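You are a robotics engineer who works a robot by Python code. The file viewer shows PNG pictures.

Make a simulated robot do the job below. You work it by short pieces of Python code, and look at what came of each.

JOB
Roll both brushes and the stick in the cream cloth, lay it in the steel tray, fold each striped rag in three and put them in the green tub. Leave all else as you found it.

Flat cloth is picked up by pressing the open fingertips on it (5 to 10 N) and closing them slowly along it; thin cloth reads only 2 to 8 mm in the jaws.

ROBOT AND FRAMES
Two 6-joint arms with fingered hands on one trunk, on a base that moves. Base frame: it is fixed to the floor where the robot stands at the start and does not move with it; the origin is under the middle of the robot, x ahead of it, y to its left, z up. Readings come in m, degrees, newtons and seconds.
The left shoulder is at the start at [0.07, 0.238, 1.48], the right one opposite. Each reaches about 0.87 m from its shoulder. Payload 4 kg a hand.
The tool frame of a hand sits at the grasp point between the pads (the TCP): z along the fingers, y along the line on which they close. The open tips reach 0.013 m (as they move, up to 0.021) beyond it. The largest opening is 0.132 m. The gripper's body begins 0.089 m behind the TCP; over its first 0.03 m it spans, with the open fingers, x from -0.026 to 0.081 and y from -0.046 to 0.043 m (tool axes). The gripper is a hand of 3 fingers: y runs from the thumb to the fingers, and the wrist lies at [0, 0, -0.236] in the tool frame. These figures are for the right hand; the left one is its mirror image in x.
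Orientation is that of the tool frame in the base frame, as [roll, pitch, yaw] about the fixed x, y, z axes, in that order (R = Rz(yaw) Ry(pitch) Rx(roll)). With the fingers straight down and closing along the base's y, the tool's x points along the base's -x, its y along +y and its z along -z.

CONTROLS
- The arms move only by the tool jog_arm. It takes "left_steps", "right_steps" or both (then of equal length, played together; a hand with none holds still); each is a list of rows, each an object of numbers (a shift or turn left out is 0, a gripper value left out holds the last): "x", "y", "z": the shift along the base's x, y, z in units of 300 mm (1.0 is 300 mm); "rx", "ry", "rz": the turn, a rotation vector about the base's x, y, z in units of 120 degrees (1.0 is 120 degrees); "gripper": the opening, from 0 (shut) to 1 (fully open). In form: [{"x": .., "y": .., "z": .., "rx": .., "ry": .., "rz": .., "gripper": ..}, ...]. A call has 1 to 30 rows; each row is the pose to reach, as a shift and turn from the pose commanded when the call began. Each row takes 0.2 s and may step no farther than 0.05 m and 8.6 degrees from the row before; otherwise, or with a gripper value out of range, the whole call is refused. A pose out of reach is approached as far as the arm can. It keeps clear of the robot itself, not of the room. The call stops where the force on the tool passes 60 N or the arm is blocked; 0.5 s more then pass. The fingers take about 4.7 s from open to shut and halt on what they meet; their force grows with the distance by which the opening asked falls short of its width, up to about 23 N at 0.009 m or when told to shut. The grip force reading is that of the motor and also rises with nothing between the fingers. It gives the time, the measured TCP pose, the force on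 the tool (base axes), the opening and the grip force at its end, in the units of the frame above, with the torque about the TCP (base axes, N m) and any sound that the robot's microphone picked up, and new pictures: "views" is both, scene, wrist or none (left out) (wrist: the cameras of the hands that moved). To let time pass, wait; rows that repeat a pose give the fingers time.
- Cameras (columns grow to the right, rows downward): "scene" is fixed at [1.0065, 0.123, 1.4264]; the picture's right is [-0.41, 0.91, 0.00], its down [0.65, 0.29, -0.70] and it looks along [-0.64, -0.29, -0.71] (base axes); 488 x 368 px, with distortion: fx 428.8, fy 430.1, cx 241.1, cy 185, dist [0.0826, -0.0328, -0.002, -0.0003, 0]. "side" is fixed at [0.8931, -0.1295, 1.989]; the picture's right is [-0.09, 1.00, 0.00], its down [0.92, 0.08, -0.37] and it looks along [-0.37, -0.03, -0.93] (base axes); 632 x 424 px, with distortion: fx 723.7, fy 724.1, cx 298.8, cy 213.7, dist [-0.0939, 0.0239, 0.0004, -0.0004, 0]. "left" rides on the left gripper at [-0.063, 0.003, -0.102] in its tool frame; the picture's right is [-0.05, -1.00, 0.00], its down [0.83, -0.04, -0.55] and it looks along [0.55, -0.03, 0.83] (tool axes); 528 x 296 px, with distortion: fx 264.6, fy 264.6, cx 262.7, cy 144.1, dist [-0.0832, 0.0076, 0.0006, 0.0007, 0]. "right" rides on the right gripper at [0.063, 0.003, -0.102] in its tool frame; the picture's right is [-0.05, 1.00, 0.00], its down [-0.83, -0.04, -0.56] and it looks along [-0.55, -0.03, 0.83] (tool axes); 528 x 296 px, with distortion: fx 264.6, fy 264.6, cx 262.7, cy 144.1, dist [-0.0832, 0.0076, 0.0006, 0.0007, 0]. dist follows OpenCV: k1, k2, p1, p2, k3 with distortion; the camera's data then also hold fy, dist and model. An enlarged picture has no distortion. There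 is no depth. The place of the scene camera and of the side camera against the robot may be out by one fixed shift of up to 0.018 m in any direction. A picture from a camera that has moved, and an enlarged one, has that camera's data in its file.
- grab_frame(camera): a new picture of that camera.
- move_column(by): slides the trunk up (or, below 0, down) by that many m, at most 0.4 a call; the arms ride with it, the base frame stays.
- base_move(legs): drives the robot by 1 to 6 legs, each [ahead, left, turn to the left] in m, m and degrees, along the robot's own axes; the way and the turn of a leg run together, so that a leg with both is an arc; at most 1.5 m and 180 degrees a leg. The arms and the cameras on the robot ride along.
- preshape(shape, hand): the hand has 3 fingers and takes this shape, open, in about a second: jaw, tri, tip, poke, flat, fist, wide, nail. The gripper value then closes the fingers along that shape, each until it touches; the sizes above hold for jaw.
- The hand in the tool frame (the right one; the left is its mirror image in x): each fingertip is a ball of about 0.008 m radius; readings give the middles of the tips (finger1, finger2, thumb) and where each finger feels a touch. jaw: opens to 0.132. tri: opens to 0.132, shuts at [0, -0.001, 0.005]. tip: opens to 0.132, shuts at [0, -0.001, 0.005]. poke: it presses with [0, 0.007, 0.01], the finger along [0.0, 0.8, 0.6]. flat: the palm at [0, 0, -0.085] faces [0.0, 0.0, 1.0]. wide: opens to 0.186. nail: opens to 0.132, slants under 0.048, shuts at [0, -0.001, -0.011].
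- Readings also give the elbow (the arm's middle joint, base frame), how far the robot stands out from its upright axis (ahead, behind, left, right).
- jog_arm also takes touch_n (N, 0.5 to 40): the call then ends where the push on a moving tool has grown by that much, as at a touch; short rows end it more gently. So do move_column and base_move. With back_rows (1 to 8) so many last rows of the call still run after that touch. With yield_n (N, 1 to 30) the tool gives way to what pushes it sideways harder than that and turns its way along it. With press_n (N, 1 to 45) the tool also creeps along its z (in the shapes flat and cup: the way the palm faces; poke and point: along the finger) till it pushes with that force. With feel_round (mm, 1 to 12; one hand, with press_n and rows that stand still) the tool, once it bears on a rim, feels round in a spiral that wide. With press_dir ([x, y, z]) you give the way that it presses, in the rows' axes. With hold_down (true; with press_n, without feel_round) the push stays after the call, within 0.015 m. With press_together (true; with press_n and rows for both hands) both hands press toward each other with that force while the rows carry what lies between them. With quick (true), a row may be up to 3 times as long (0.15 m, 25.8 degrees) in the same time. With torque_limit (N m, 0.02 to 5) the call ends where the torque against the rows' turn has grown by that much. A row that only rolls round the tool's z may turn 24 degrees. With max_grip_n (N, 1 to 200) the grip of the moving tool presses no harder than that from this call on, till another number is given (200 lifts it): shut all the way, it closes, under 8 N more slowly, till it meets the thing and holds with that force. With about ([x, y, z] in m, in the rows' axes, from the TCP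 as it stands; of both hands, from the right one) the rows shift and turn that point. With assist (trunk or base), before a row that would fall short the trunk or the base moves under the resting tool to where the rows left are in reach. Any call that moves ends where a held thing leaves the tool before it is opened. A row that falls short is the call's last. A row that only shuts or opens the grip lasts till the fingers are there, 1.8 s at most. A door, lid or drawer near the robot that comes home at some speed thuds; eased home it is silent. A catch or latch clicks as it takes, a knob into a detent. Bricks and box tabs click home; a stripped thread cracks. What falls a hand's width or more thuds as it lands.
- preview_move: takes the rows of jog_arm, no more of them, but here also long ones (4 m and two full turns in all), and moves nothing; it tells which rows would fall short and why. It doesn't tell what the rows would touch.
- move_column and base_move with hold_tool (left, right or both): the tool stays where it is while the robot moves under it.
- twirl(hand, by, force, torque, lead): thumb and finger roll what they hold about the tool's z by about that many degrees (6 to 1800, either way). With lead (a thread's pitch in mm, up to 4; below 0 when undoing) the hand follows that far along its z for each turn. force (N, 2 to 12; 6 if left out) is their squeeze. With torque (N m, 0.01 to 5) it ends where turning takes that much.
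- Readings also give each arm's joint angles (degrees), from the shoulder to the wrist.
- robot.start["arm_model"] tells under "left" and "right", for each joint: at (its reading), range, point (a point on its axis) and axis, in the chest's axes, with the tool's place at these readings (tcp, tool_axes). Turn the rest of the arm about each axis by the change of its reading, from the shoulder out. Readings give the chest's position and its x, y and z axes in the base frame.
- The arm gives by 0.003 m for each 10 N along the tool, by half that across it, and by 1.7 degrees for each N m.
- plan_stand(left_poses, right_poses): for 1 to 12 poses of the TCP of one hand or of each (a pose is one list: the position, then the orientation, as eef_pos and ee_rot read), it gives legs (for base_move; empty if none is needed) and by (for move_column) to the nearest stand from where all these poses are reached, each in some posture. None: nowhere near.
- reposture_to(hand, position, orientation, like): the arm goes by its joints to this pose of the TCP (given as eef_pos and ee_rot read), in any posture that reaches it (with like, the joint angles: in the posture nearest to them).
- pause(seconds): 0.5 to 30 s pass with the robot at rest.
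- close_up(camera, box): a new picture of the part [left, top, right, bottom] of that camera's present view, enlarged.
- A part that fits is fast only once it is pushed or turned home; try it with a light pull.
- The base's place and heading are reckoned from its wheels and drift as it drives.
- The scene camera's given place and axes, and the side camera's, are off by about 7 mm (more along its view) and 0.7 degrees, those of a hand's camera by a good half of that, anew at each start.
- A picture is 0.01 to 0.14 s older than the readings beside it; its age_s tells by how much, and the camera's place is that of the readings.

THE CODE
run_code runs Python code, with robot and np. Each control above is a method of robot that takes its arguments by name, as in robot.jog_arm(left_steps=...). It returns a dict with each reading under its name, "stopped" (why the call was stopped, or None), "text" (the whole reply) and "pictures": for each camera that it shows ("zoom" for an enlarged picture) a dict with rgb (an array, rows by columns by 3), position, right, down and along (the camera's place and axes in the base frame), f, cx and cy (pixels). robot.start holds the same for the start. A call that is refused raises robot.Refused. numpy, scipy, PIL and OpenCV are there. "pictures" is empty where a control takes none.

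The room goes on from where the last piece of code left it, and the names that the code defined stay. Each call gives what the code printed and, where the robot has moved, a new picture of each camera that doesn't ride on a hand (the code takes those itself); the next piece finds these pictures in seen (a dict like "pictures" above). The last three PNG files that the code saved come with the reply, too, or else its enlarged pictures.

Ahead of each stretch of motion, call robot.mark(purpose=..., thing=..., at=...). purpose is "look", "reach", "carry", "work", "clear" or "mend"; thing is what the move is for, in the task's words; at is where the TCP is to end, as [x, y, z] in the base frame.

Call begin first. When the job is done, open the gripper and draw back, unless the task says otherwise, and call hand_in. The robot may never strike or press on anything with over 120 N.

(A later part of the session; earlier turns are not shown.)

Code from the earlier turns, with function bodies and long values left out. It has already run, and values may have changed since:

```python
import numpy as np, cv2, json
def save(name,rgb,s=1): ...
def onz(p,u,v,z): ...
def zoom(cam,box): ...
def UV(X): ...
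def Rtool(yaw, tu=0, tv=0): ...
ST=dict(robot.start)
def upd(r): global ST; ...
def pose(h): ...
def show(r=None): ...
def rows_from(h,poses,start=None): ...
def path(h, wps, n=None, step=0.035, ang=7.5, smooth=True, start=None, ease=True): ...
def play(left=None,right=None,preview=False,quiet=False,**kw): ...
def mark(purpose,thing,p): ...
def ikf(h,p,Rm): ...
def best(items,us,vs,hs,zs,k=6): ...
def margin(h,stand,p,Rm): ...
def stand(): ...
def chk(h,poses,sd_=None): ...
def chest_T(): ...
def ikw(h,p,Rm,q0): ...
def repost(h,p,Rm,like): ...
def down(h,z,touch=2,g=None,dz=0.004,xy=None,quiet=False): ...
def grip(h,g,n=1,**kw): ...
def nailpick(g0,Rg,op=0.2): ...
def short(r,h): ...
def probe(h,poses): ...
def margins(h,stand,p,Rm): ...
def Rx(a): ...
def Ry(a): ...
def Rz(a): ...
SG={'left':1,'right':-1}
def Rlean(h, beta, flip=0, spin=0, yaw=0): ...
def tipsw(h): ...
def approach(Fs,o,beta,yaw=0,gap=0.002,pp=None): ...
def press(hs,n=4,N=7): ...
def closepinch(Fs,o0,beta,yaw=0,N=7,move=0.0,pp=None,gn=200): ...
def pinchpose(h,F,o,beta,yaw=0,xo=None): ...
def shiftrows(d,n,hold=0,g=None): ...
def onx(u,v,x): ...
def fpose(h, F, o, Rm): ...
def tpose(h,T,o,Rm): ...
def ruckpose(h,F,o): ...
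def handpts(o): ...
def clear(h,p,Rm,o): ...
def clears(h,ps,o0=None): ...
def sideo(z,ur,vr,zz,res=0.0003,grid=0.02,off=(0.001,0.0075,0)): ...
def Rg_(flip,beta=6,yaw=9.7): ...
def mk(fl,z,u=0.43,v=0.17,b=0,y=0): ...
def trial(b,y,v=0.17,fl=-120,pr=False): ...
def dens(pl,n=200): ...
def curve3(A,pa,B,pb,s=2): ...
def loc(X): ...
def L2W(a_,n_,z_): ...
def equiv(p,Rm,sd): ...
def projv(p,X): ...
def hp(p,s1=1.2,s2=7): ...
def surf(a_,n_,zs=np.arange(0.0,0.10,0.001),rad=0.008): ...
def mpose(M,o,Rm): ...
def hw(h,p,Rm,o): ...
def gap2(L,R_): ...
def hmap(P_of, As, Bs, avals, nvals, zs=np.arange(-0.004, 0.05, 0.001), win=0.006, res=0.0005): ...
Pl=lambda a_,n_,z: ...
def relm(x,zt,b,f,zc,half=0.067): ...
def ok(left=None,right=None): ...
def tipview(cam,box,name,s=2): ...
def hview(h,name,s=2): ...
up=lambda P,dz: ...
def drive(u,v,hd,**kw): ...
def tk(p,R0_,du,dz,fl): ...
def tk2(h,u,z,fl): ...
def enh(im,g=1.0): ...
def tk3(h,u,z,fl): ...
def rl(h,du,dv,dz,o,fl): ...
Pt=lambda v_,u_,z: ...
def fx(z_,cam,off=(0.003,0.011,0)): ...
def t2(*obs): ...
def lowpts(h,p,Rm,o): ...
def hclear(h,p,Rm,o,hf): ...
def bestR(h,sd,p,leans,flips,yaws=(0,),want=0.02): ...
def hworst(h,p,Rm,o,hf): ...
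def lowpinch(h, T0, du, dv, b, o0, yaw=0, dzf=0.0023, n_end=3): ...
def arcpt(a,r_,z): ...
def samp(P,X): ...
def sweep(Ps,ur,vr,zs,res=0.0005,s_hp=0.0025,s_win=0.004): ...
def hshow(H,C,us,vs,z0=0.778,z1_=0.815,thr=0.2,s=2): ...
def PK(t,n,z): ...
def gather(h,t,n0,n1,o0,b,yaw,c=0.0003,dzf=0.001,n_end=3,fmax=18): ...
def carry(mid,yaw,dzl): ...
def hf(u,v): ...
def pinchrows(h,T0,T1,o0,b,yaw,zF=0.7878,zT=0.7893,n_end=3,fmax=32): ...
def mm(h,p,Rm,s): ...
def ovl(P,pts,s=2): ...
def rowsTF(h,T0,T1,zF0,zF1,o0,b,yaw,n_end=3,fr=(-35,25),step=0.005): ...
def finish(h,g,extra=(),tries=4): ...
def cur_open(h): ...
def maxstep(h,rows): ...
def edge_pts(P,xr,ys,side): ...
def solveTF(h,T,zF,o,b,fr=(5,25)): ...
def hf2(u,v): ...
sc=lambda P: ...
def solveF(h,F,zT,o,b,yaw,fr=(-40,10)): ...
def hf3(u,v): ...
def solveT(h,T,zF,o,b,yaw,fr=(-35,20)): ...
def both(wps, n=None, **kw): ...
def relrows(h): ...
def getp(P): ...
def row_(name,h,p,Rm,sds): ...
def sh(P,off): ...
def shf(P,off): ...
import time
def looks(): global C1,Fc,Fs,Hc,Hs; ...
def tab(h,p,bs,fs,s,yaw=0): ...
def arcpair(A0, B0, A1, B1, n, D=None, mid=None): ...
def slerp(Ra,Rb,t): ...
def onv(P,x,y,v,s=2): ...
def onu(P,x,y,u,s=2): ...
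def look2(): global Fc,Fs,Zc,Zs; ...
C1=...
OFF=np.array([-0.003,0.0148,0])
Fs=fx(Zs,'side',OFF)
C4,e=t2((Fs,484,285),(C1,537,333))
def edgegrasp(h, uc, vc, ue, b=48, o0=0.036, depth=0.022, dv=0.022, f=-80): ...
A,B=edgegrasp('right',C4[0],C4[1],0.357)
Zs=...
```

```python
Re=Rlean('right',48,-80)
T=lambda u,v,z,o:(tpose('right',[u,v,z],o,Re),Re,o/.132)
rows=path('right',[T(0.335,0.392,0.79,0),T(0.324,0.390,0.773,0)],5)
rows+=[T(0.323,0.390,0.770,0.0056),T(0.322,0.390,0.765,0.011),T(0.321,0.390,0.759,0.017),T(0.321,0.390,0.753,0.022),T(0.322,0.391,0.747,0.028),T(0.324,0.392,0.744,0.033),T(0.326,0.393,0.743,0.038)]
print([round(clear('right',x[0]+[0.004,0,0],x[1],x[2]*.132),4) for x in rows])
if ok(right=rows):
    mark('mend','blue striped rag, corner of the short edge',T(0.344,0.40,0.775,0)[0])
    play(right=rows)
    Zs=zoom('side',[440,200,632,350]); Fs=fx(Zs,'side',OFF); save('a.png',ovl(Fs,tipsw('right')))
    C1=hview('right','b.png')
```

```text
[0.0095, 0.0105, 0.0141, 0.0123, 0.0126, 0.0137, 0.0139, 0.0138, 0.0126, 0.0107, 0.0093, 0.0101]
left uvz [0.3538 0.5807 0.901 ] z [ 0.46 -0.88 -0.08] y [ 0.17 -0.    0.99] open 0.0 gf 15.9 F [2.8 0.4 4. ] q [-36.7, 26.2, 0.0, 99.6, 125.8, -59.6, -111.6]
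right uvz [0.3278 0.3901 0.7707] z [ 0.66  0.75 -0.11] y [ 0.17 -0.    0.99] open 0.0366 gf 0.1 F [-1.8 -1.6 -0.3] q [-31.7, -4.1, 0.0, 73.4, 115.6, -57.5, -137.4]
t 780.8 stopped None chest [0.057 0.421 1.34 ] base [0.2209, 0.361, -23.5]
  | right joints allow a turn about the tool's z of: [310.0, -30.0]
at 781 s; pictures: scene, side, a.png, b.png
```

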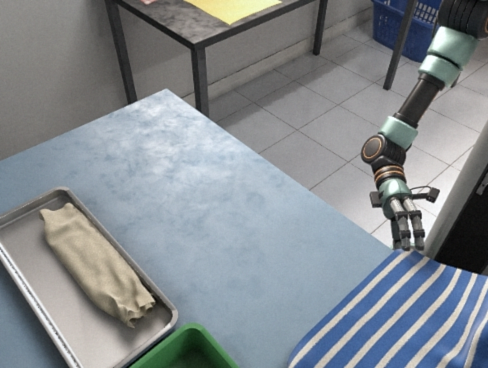

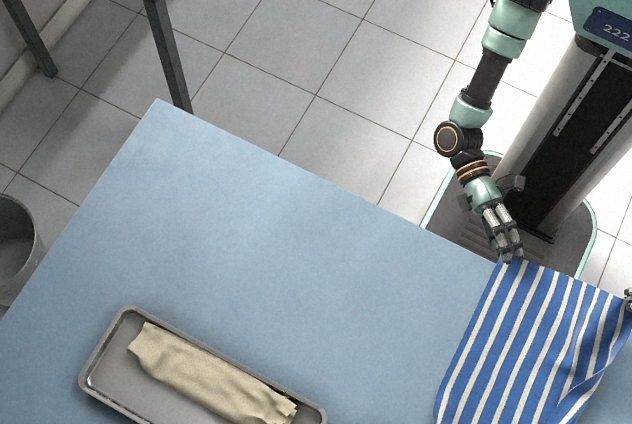

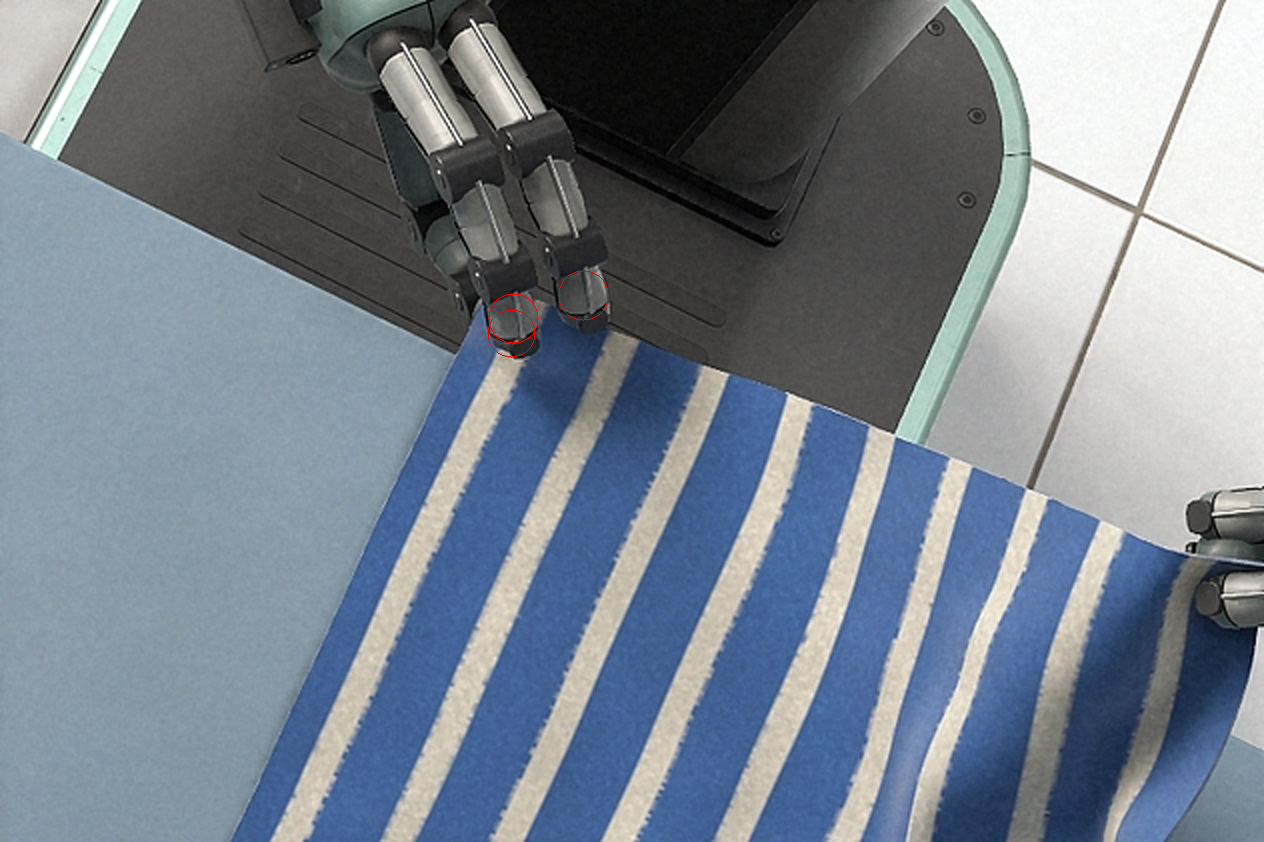

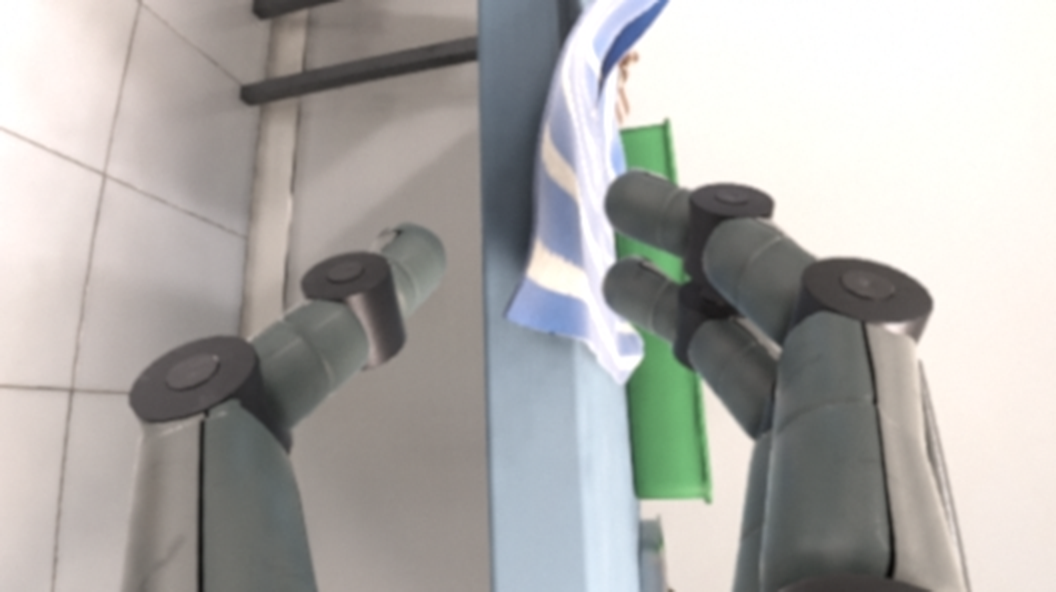

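```python
def edge2(h,v,ue,b=48,o0=0.038,f=-80,z0=0.744,z1=0.778,gap=0.0135):
    Re=Rlean(h,b,f); T=lambda u,z,o:(tpose(h,[u,v,z],o,Re),Re,o/.132)
    ut=ue-gap; A=path(h,[T(ut-0.001,z0,o0)],4); B=[]; N=int(np.ceil(o0/0.0056))
    for i in range(N+2):
        o=max(0,o0-0.0056*(i+1)); a=min(1,(i+1)/N); B.append(T(ut,z0+(z1-z0)*a,o))
    return A,B
A,B=edge2('right',0.398,0.357)
print([round(clear('right',x[0]+[0.004,0,0],x[1],x[2]*.132),4) for x in A+B],chk('right',A+B))
if ok(right=A+B):
    play(right=A,quiet=True)
    r=finish('right',B); print(ST['right_fingertips'])
    save('a.png',zoom('side',[480,230,560,300])['rgb'],2); save('c.png',enh(zoom('right',[195,70,335,210])['rgb'],1.2),2)
```

```text
[0.0084, 0.0069, 0.0067, 0.0045, 0.0027, 0.0027, 0.0027, 0.0027, 0.0027, 0.0027, 0.0027, 0.0027, 0.0027] (0.025, 'abd', 9)
left uvz [0.3535 0.5807 0.9011] z [ 0.46 -0.88 -0.08] y [ 0.17 -0.    0.99] open 0.0 gf 16.3 F [2.8 0.4 4. ] q [-36.7, 26.2, 0.0, 99.6, 125.8, -59.6, -111.6]
right uvz [0.3413 0.3944 0.7873] z [ 0.66  0.74 -0.12] y [ 0.18 -0.    0.98] open 0.0 gf 4.4 F [-4.2 -2.6  0. ] q [-33.0, -5.2, 0.0, 79.1, 111.8, -54.9, -132.0]
t 784.3 stopped None chest [0.056 0.421 1.34 ] base [0.2209, 0.361, -23.5]
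  | right_touch: [-, -, [-0.0062, -0.01, 0.0161]]
  | right joints allow a turn about the tool's z of: [300.0, -40.0]
[[0.0119, 0.0055, 0.0075], [-0.0121, 0.0055, 0.0067], [0.0002, -0.0083, 0.005]]
at 784 s; pictures: scene, side, a.png, c.png
```

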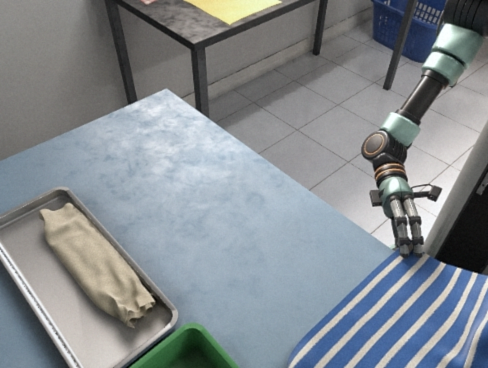

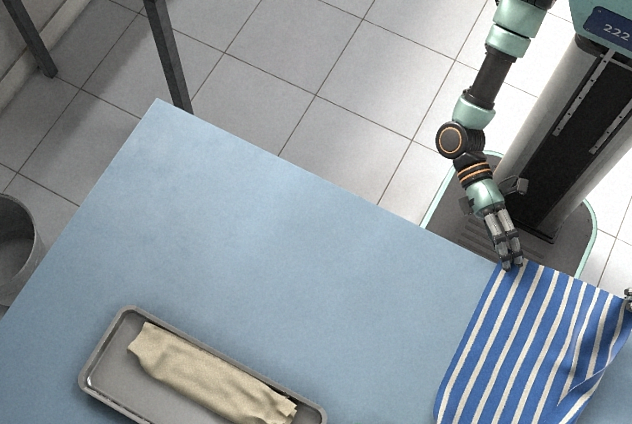

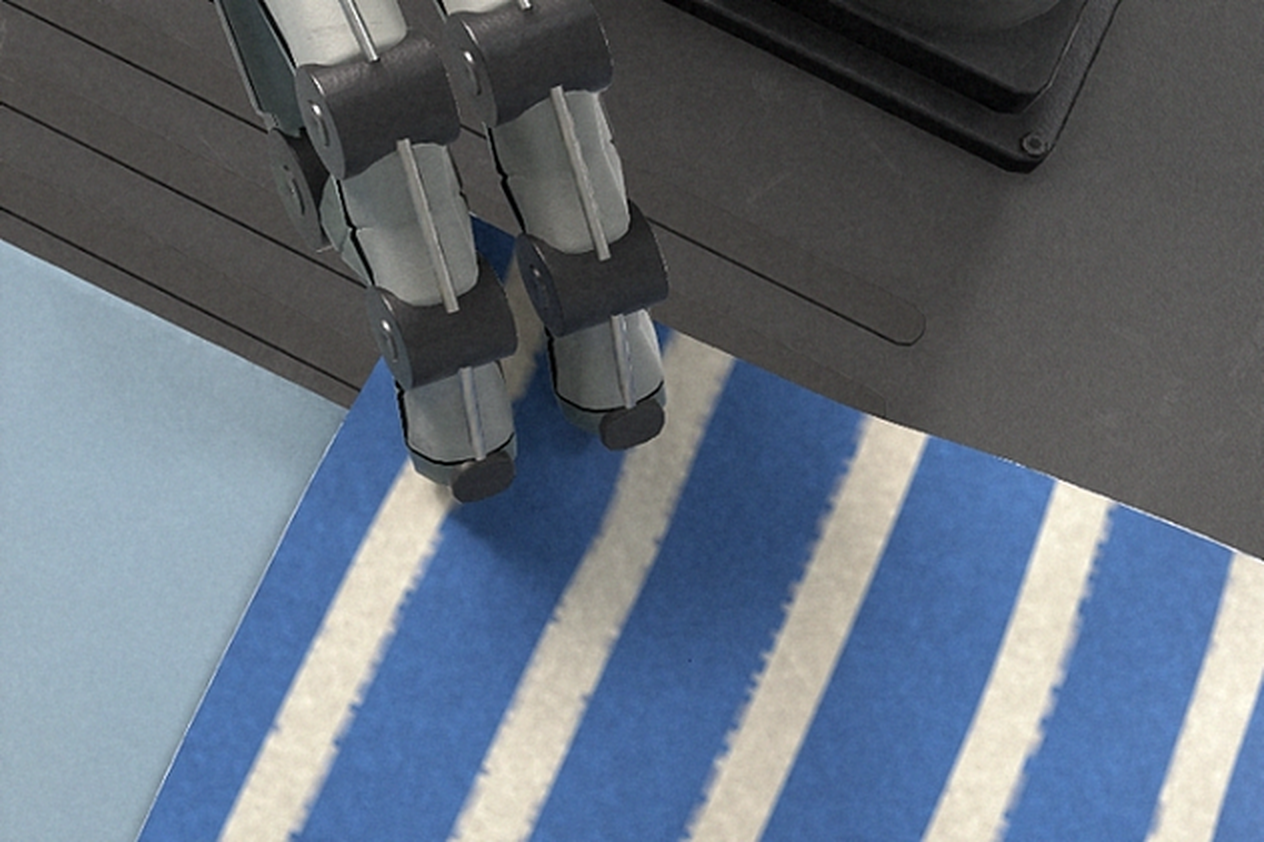

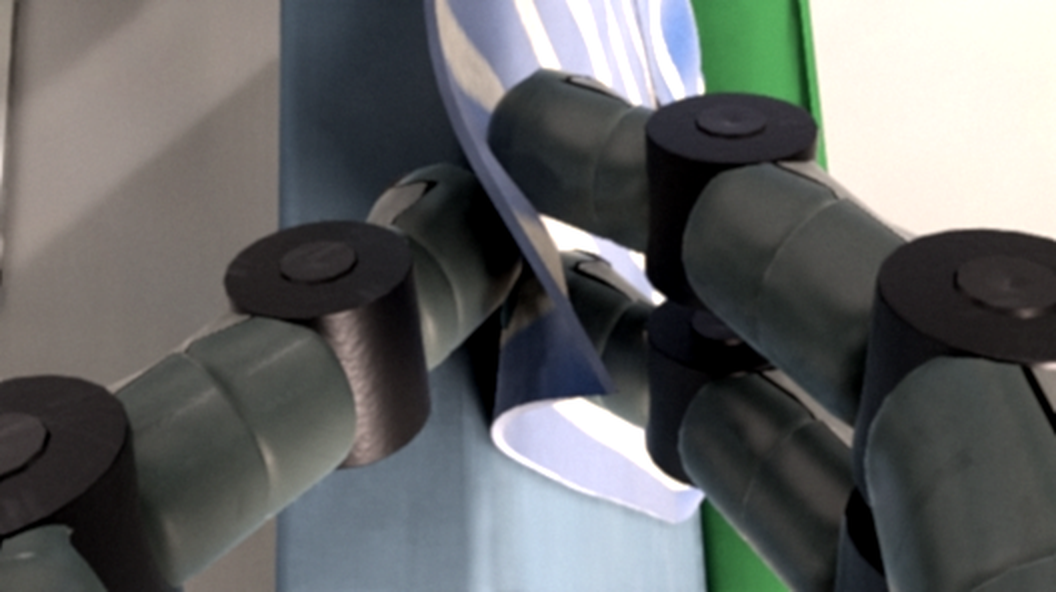

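```python
p,Rm=pose('right')
rows=[(p+[-0.002,0,0.001],Re,0),(p+[-0.004,0,0.004],Re,0),(p+[-0.005,0,0.008],Re,0),(p+[-0.005,0,0.012],Re,0)]
r=play(right=rows); print(ST['right_fingertips'])
save('c.png',enh(zoom('right',[195,70,335,210])['rgb'],1.2),2)
```

```text
left uvz [0.3537 0.5808 0.901 ] z [ 0.46 -0.88 -0.08] y [ 0.17 -0.    0.99] open 0.0 gf 15.9 F [2.6 0.5 4.1] q [-36.7, 26.2, 0.0, 99.6, 125.8, -59.6, -111.6]
right uvz [0.3372 0.3944 0.7995] z [ 0.66  0.74 -0.11] y [0.17 0.   0.99] open 0.0 gf 7.5 F [-2.  -1.4 -0.3] q [-34.9, -5.2, 0.0, 82.5, 110.7, -55.2, -130.8]
t 785.4 stopped None chest [0.057 0.421 1.34 ] base [0.2209, 0.361, -23.5]
  | right joints allow a turn about the tool's z of: [300.0, -40.0]
[[0.0121, 0.0035, 0.0059], [-0.0123, 0.0034, 0.0058], [0.0002, -0.0076, 0.005]]
at 785 s; pictures: scene, side, c.png
```

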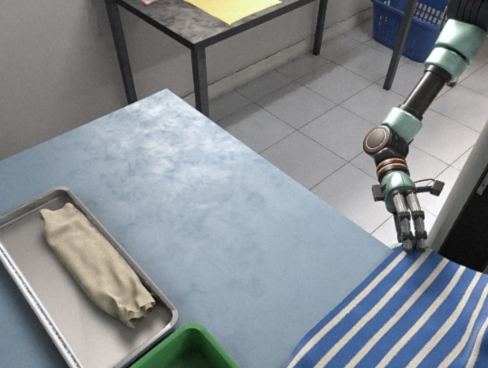

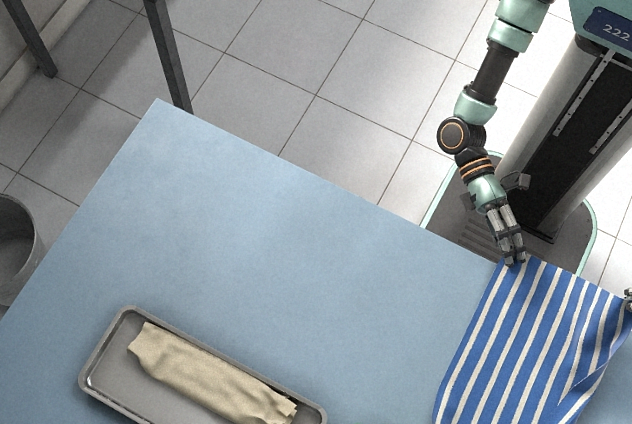

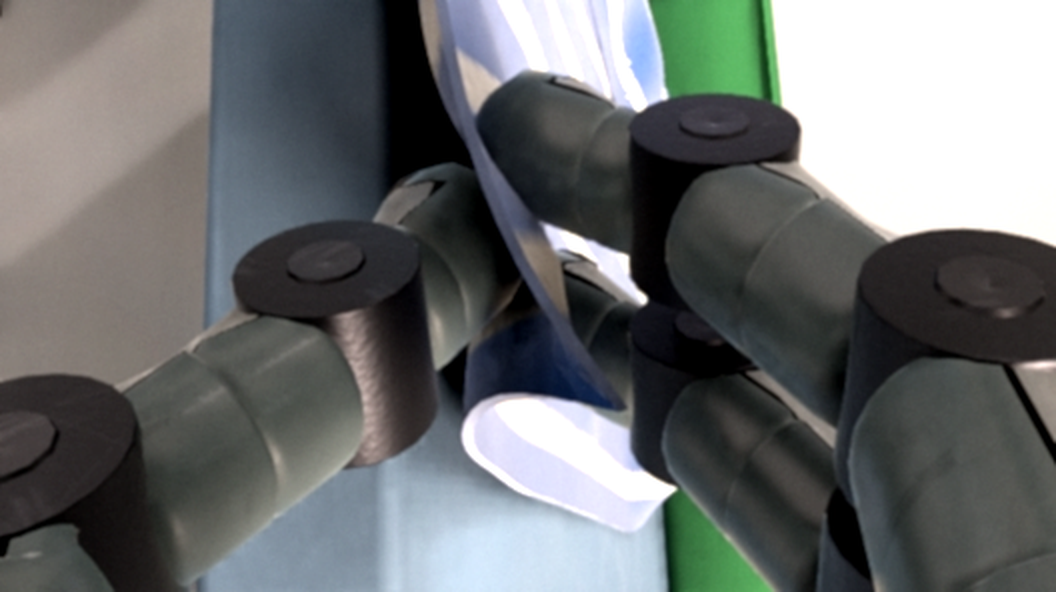

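```python
VC=0.42; HW=0.113
def two(wps,n=None,vc=None,hw=None,dl=0,dr=0,**kw):
    vc=VC if vc is None else vc; hw=HW if hw is None else hw
    L=[(np.array([u+dl,vc+hw,z]),Rlean('left',b,f),g) for u,z,b,f,g in wps]
    R=[(np.array([u+dr,vc-hw,z]),Rlean('right',b,f),g) for u,z,b,f,g in wps]
    if n is None: n=max(path('left',L,'?'),path('right',R,'?'))
    return path('left',L,n,**kw),path('right',R,n,**kw)
s=stand()
tab('left',[0.33,VC+HW,1.18],(70,80,90,100),(0,-20,-40,-60),s)
tab('left',[0.33,VC+HW,1.08],(70,80,90,100),(0,-20,-40,-60),s)
tab('left',[0.50,VC+HW,0.98],(40,50,60,70),(10,0,-20,-40),s)
tab('left',[0.63,VC+HW,0.90],(40,50,60,70),(10,0,-20,-40),s)
L,R=two([(0.38,0.97,66,-62,0),(0.41,1.10,78,-40,0),(0.39,1.185,86,-20,0),(0.33,1.185,90,-10,0)],28)
print(chk('left',L),chk('right',R),maxstep('left',L),maxstep('right',R),[round(np.linalg.norm(a[0]-b[0]),3) for a,b in zip(L,R)][::3])
```

```text
left [0.33  0.533 1.18 ]
    70  -23r  -47r  -61r  -63r
    80  -15r  -18r  -23r  -24r
    90   -9r   -9r   -9r   -9r
    100    0r    3r    5r    5r
left [0.33  0.533 1.08 ]
    70   -2r   -7r   -8r   -6r
    80    5r    2r    1r    2r
    90   17r   17r   17r   17r
    100   34r   37r   38r   37r
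left [0.5   0.533 0.98 ]
    40   -8w   17w   42r   31r
    50   26w   51w   53r   42r
    60   55w   77w   70r   60r
    70   75w   91w   96r   87r
left [0.63  0.533 0.9  ]
    40   31f   61f   90a   91a
    50   21f   45f   84f  106f
    60    7f   25f   54f   70f
    70  -10f    2f   21f   31f
(-0.01, 'ring', 27) (-0.012, 'ring', 27) (0.0141, 3.03) (0.0182, 3.89) [np.float64(0.212), np.float64(0.207), np.float64(0.206), np.float64(0.226), np.float64(0.233), np.float64(0.231), np.float64(0.228), np.float64(0.227), np.float64(0.226), np.float64(0.226)]
at 785 s; pictures: none, as the robot has not moved
```

```python
L,R=two([(0.36,0.96,66,-62,0),(0.335,1.055,88,-20,0)],18)
print(chk('left',L),chk('right',R),maxstep('left',L),maxstep('right',R),max(round(np.linalg.norm(a[0]-b[0]),3) for a,b in zip(L,R)))
if ok(L,R):
    mark('work','blue striped rag',L[-1][0]+[0,0,0.115])
    play(L,R,quiet=True)
    r=upd(robot.move_column(by=0.115)); show(r); time.sleep(1.0)
    save('a.png',zoom('scene',[260,0,488,330])['rgb'],2); save('b.png',zoom('side',[400,100,632,380])['rgb'],2)
    save('c.png',np.vstack([robot.grab_frame(camera=h)['pictures'][h]['rgb'] for h in('left','right')]),2)
```

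```text
(0.024, 'ring', 15) (0.023, 'ring', 17) (0.0157, 3.89) (0.0238, 5.1) 0.227
left uvz [0.3367 0.5333 1.1691] z [ 0.01 -1.   -0.03] y [ 0.94 -0.    0.34] open 0.0 gf 16.1 F [2.3 1.1 4.3] q [-28.8, 37.8, 0.0, 121.3, 121.8, -70.8, -22.5]
right uvz [0.3346 0.3074 1.1694] z [ 0.01  1.   -0.04] y [ 0.94 -0.    0.34] open 0.0 gf 6.9 F [-1.7 -3.4  1.1] q [-29.5, 38.4, 0.0, 122.0, 121.8, -69.8, -22.8]
t 792.2 stopped None chest [0.058 0.42  1.454] base [0.2209, 0.361, -23.5]
at 794 s; pictures: scene, side, a.png, b.png, c.png
```

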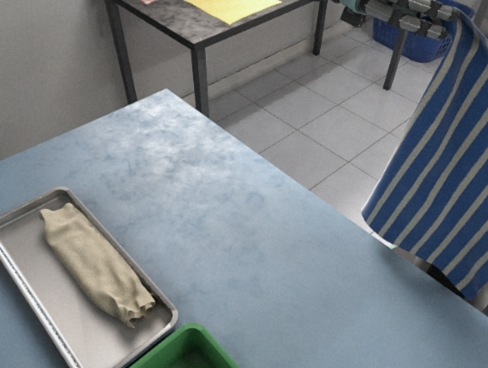

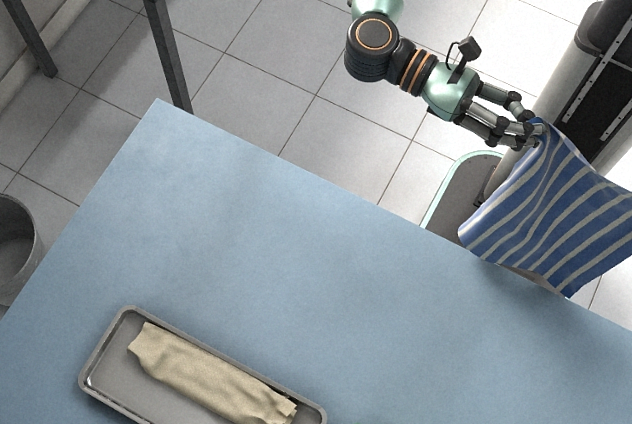

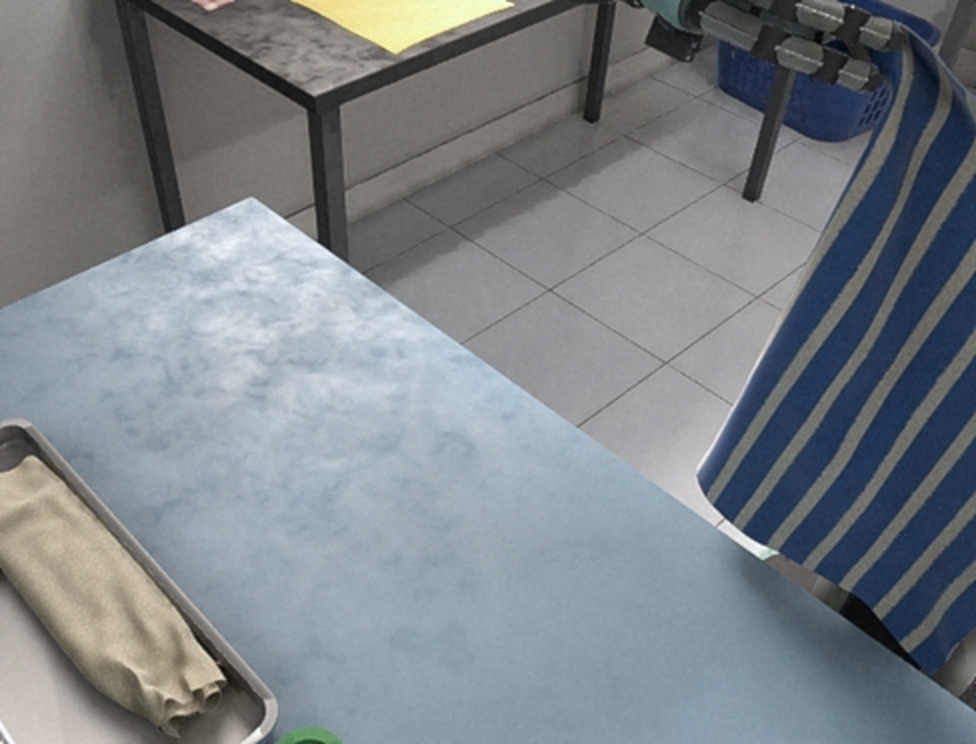

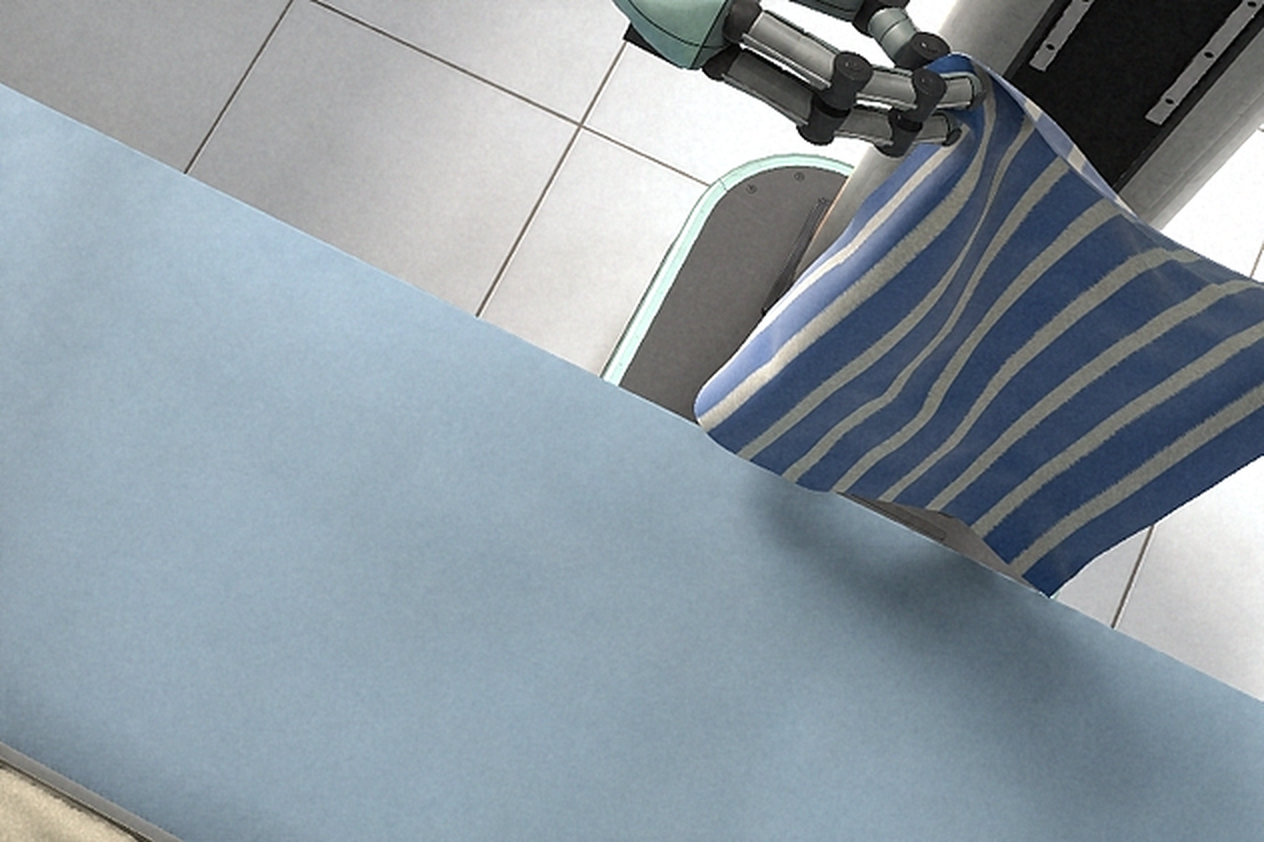

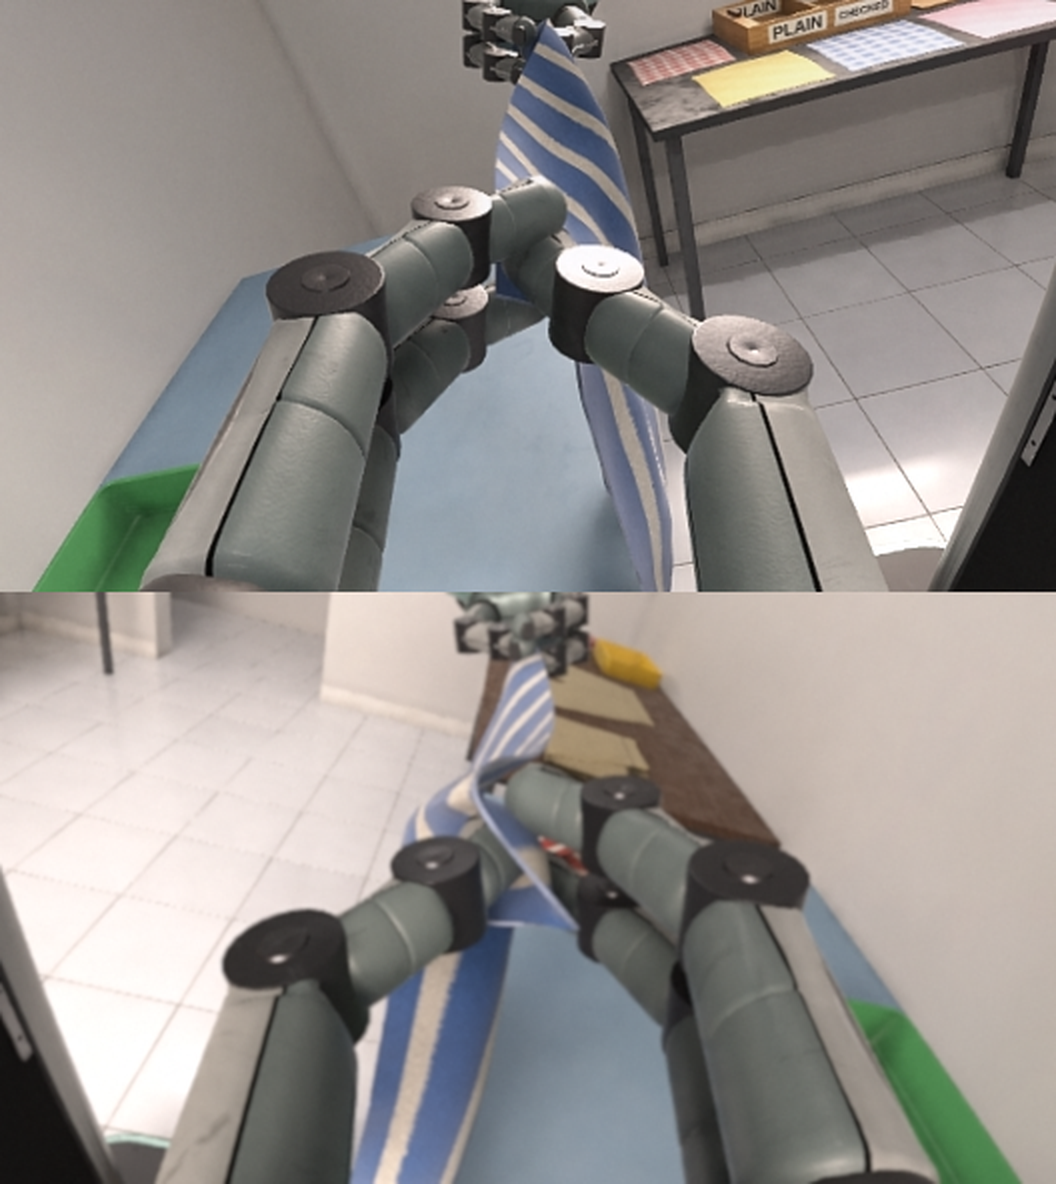

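```python
Zc=zoom('scene',[260,0,488,330]); Zs=zoom('side',[400,100,632,380]); Fc,Fs=fx(Zc,'scene',OFF),fx(Zs,'side',OFF)
save('a.png',Zc['rgb'],2); save('b.png',Zs['rgb'],2)
for a,b in [((710,502),(705,425)),((738,528),(742,459)),((772,549),(788,477)),((806,567),(840,492)),((845,588),(889,502)),((878,614),(935,510)),((905,647),(978,536))]:
    print(t2((Fc,*a),(Fs,*b)))
tab('left',[0.31,VC+HW,1.055],(88,94,100),(0,-20),(0.058,0.42,0,1.34))
```

```text
(array([0.3464, 0.3005, 0.7762]), array([0.0091, 0.0091]))
(array([0.3541, 0.3308, 0.7763]), array([0.0116, 0.0116]))
(array([0.3504, 0.3604, 0.7743]), array([0.0123, 0.0123]))
(array([0.3471, 0.39  , 0.7778]), array([0.0108, 0.0108]))
(array([0.3358, 0.4195, 0.7704]), array([0.0112, 0.0112]))
(array([0.3193, 0.4476, 0.7492]), array([0.0098, 0.0098]))
(array([0.3175, 0.4774, 0.7347]), array([0.0078, 0.0078]))
left [0.31  0.533 1.055]
    88   17r   17r
    94   27r   29r
    100   39r   42r
at 795 s; pictures: a.png, b.png
```

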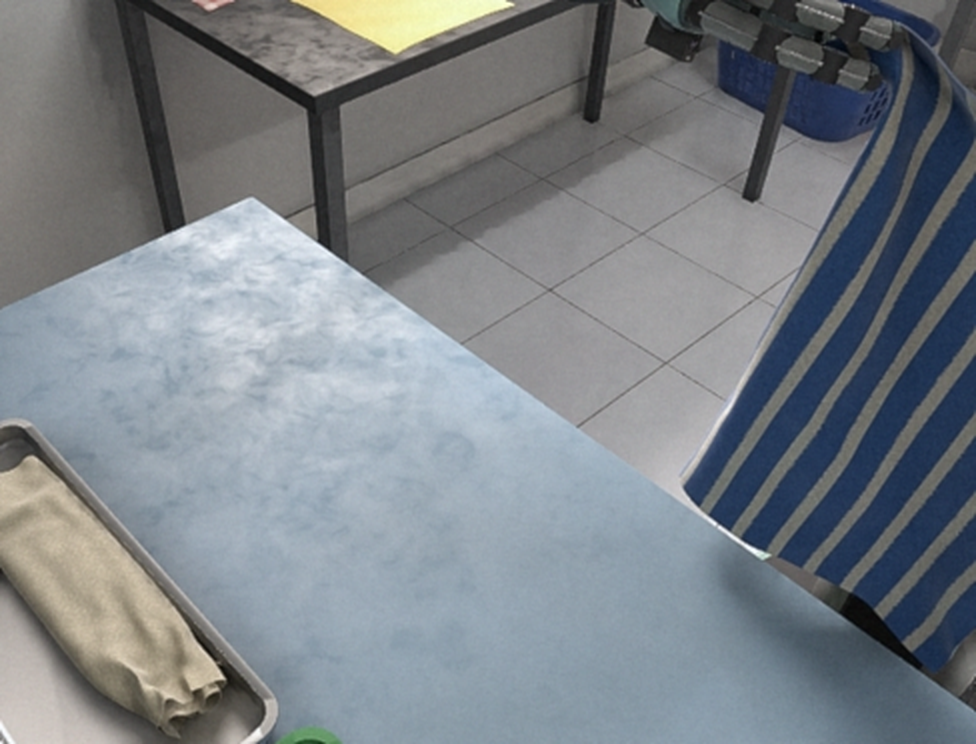

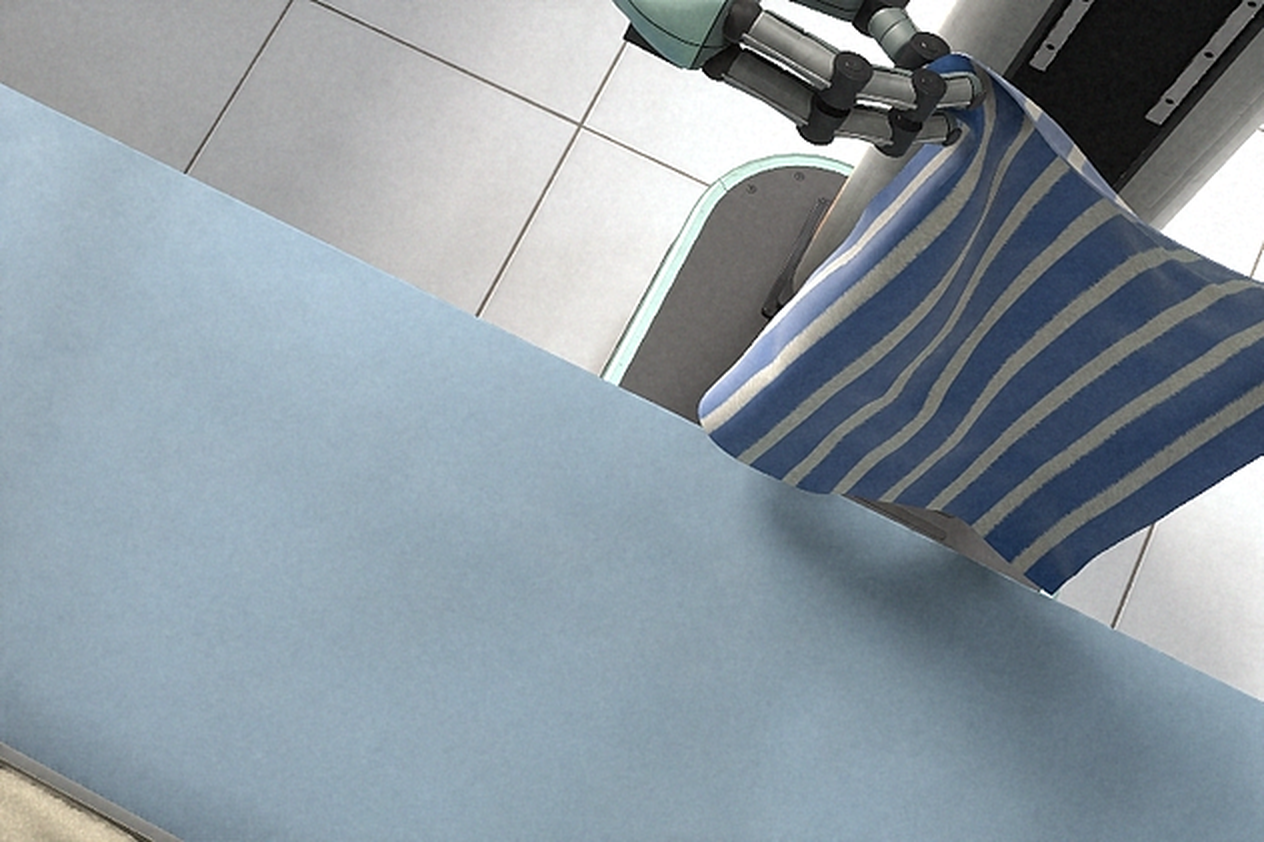

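```python
L,R=two([(0.29,1.165,98,-15,0),(0.288,1.12,92,-15,0)],9)
print(chk('left',L),chk('right',R))
if ok(L,R):
    play(L,R,quiet=True)
    r=upd(robot.move_column(by=-0.115))
    L,R=two([(0.38,0.98,78,-15,0),(0.48,0.94,60,-15,0),(0.575,0.905,48,-15,0)],22,dr=-0.004,dl=0.004)
    print(chk('left',L),chk('right',R))
    if ok(L,R):
        play(L,R); look2()
```

```text
(0.025, 'ring', 0) (0.023, 'ring', 0)
(0.042, 'ring', 0) (0.043, 'ring', 0)
left uvz [0.579  0.533  0.9038] z [ 0.17 -0.74 -0.65] y [0.97 0.   0.26] open 0.0 gf 15.9 F [1.3 0.9 3.2] q [11.5, 8.1, 0.0, 87.9, 56.2, -86.4, -4.3]
right uvz [0.571  0.3067 0.9039] z [ 0.18  0.74 -0.65] y [ 0.97 -0.    0.26] open 0.0 gf 6.6 F [-1.4 -1.8  0.5] q [10.0, 8.4, 0.0, 90.0, 56.4, -86.4, -3.8]
t 804.3 stopped None chest [0.06 0.42 1.34] base [0.2209, 0.361, -23.5]
  | left joints allow a turn about the tool's z of: [160.0, -170.0]
  | right joints allow a turn about the tool's z of: [170.0, -160.0]
at 804 s; pictures: scene, side, a.png, b.png
```

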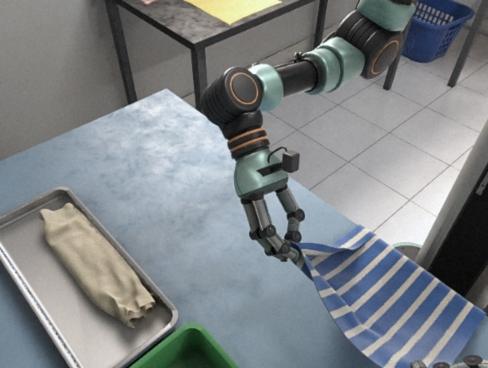

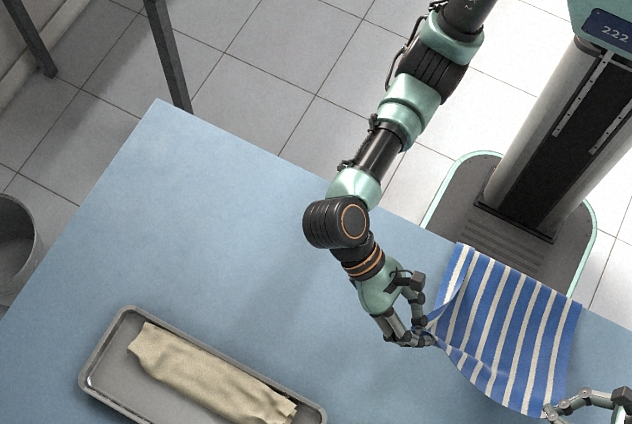

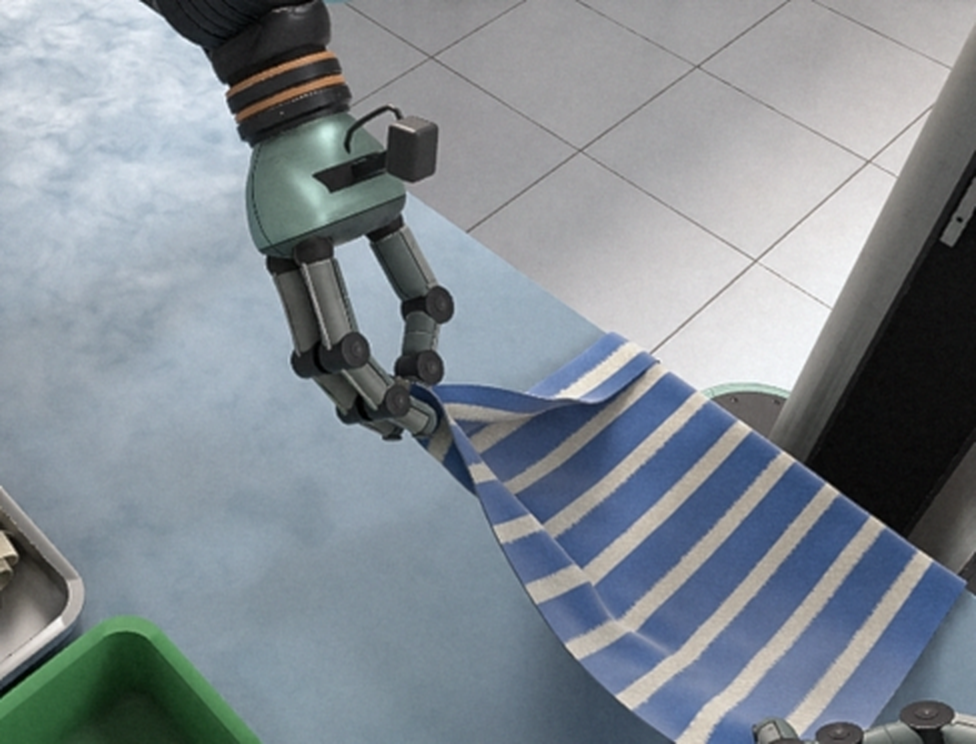

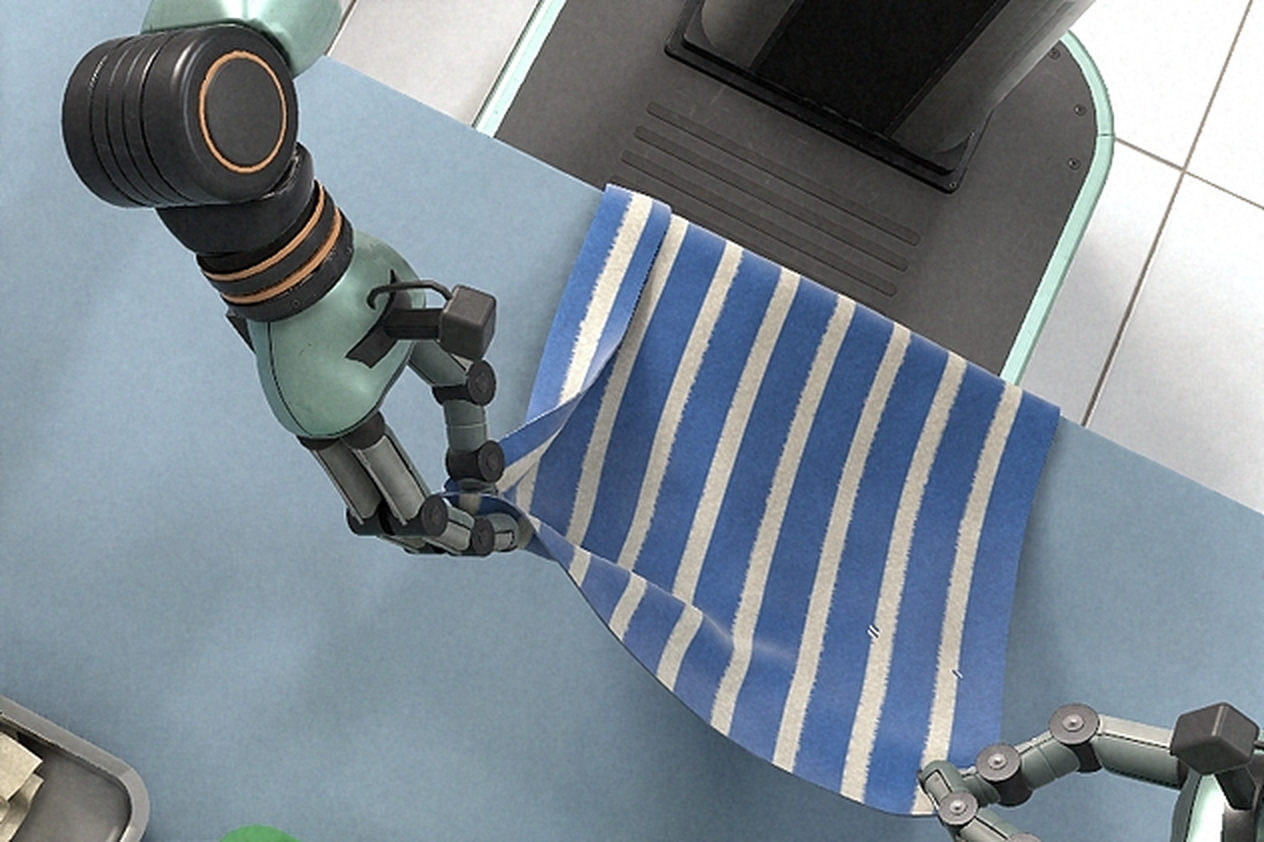

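```python
L,R=two([(0.632,0.885,44,-18,0)],9,dr=-0.005,dl=0.005,hw=0.116)
print(chk('left',L),chk('right',R))
if ok(L,R):
    play(L,R); look2()
    save('c.png',np.vstack([robot.grab_frame(camera=h)['pictures'][h]['rgb'] for h in('left','right')]),2)
```

```text
(0.085, 'far', 8) (0.093, 'far', 8)
left uvz [0.6375 0.5358 0.8852] z [ 0.23 -0.69 -0.68] y [0.95 0.   0.31] open 0.0 gf 16.1 F [1.2 0.8 3.1] q [20.1, 5.6, 0.0, 74.8, 50.3, -81.5, -10.3]
right uvz [0.6279 0.304  0.885 ] z [ 0.22  0.7  -0.68] y [0.95 0.   0.31] open 0.0 gf 7.1 F [-1.5 -1.4  0.5] q [18.5, 5.9, 0.0, 76.9, 51.0, -82.0, -10.0]
t 808.2 stopped None chest [0.06 0.42 1.34] base [0.2209, 0.361, -23.5]
  | left joints allow a turn about the tool's z of: [160.0, -180.0]
  | right joints allow a turn about the tool's z of: [180.0, -160.0]
at 809 s; pictures: scene, side, a.png, b.png, c.png
```

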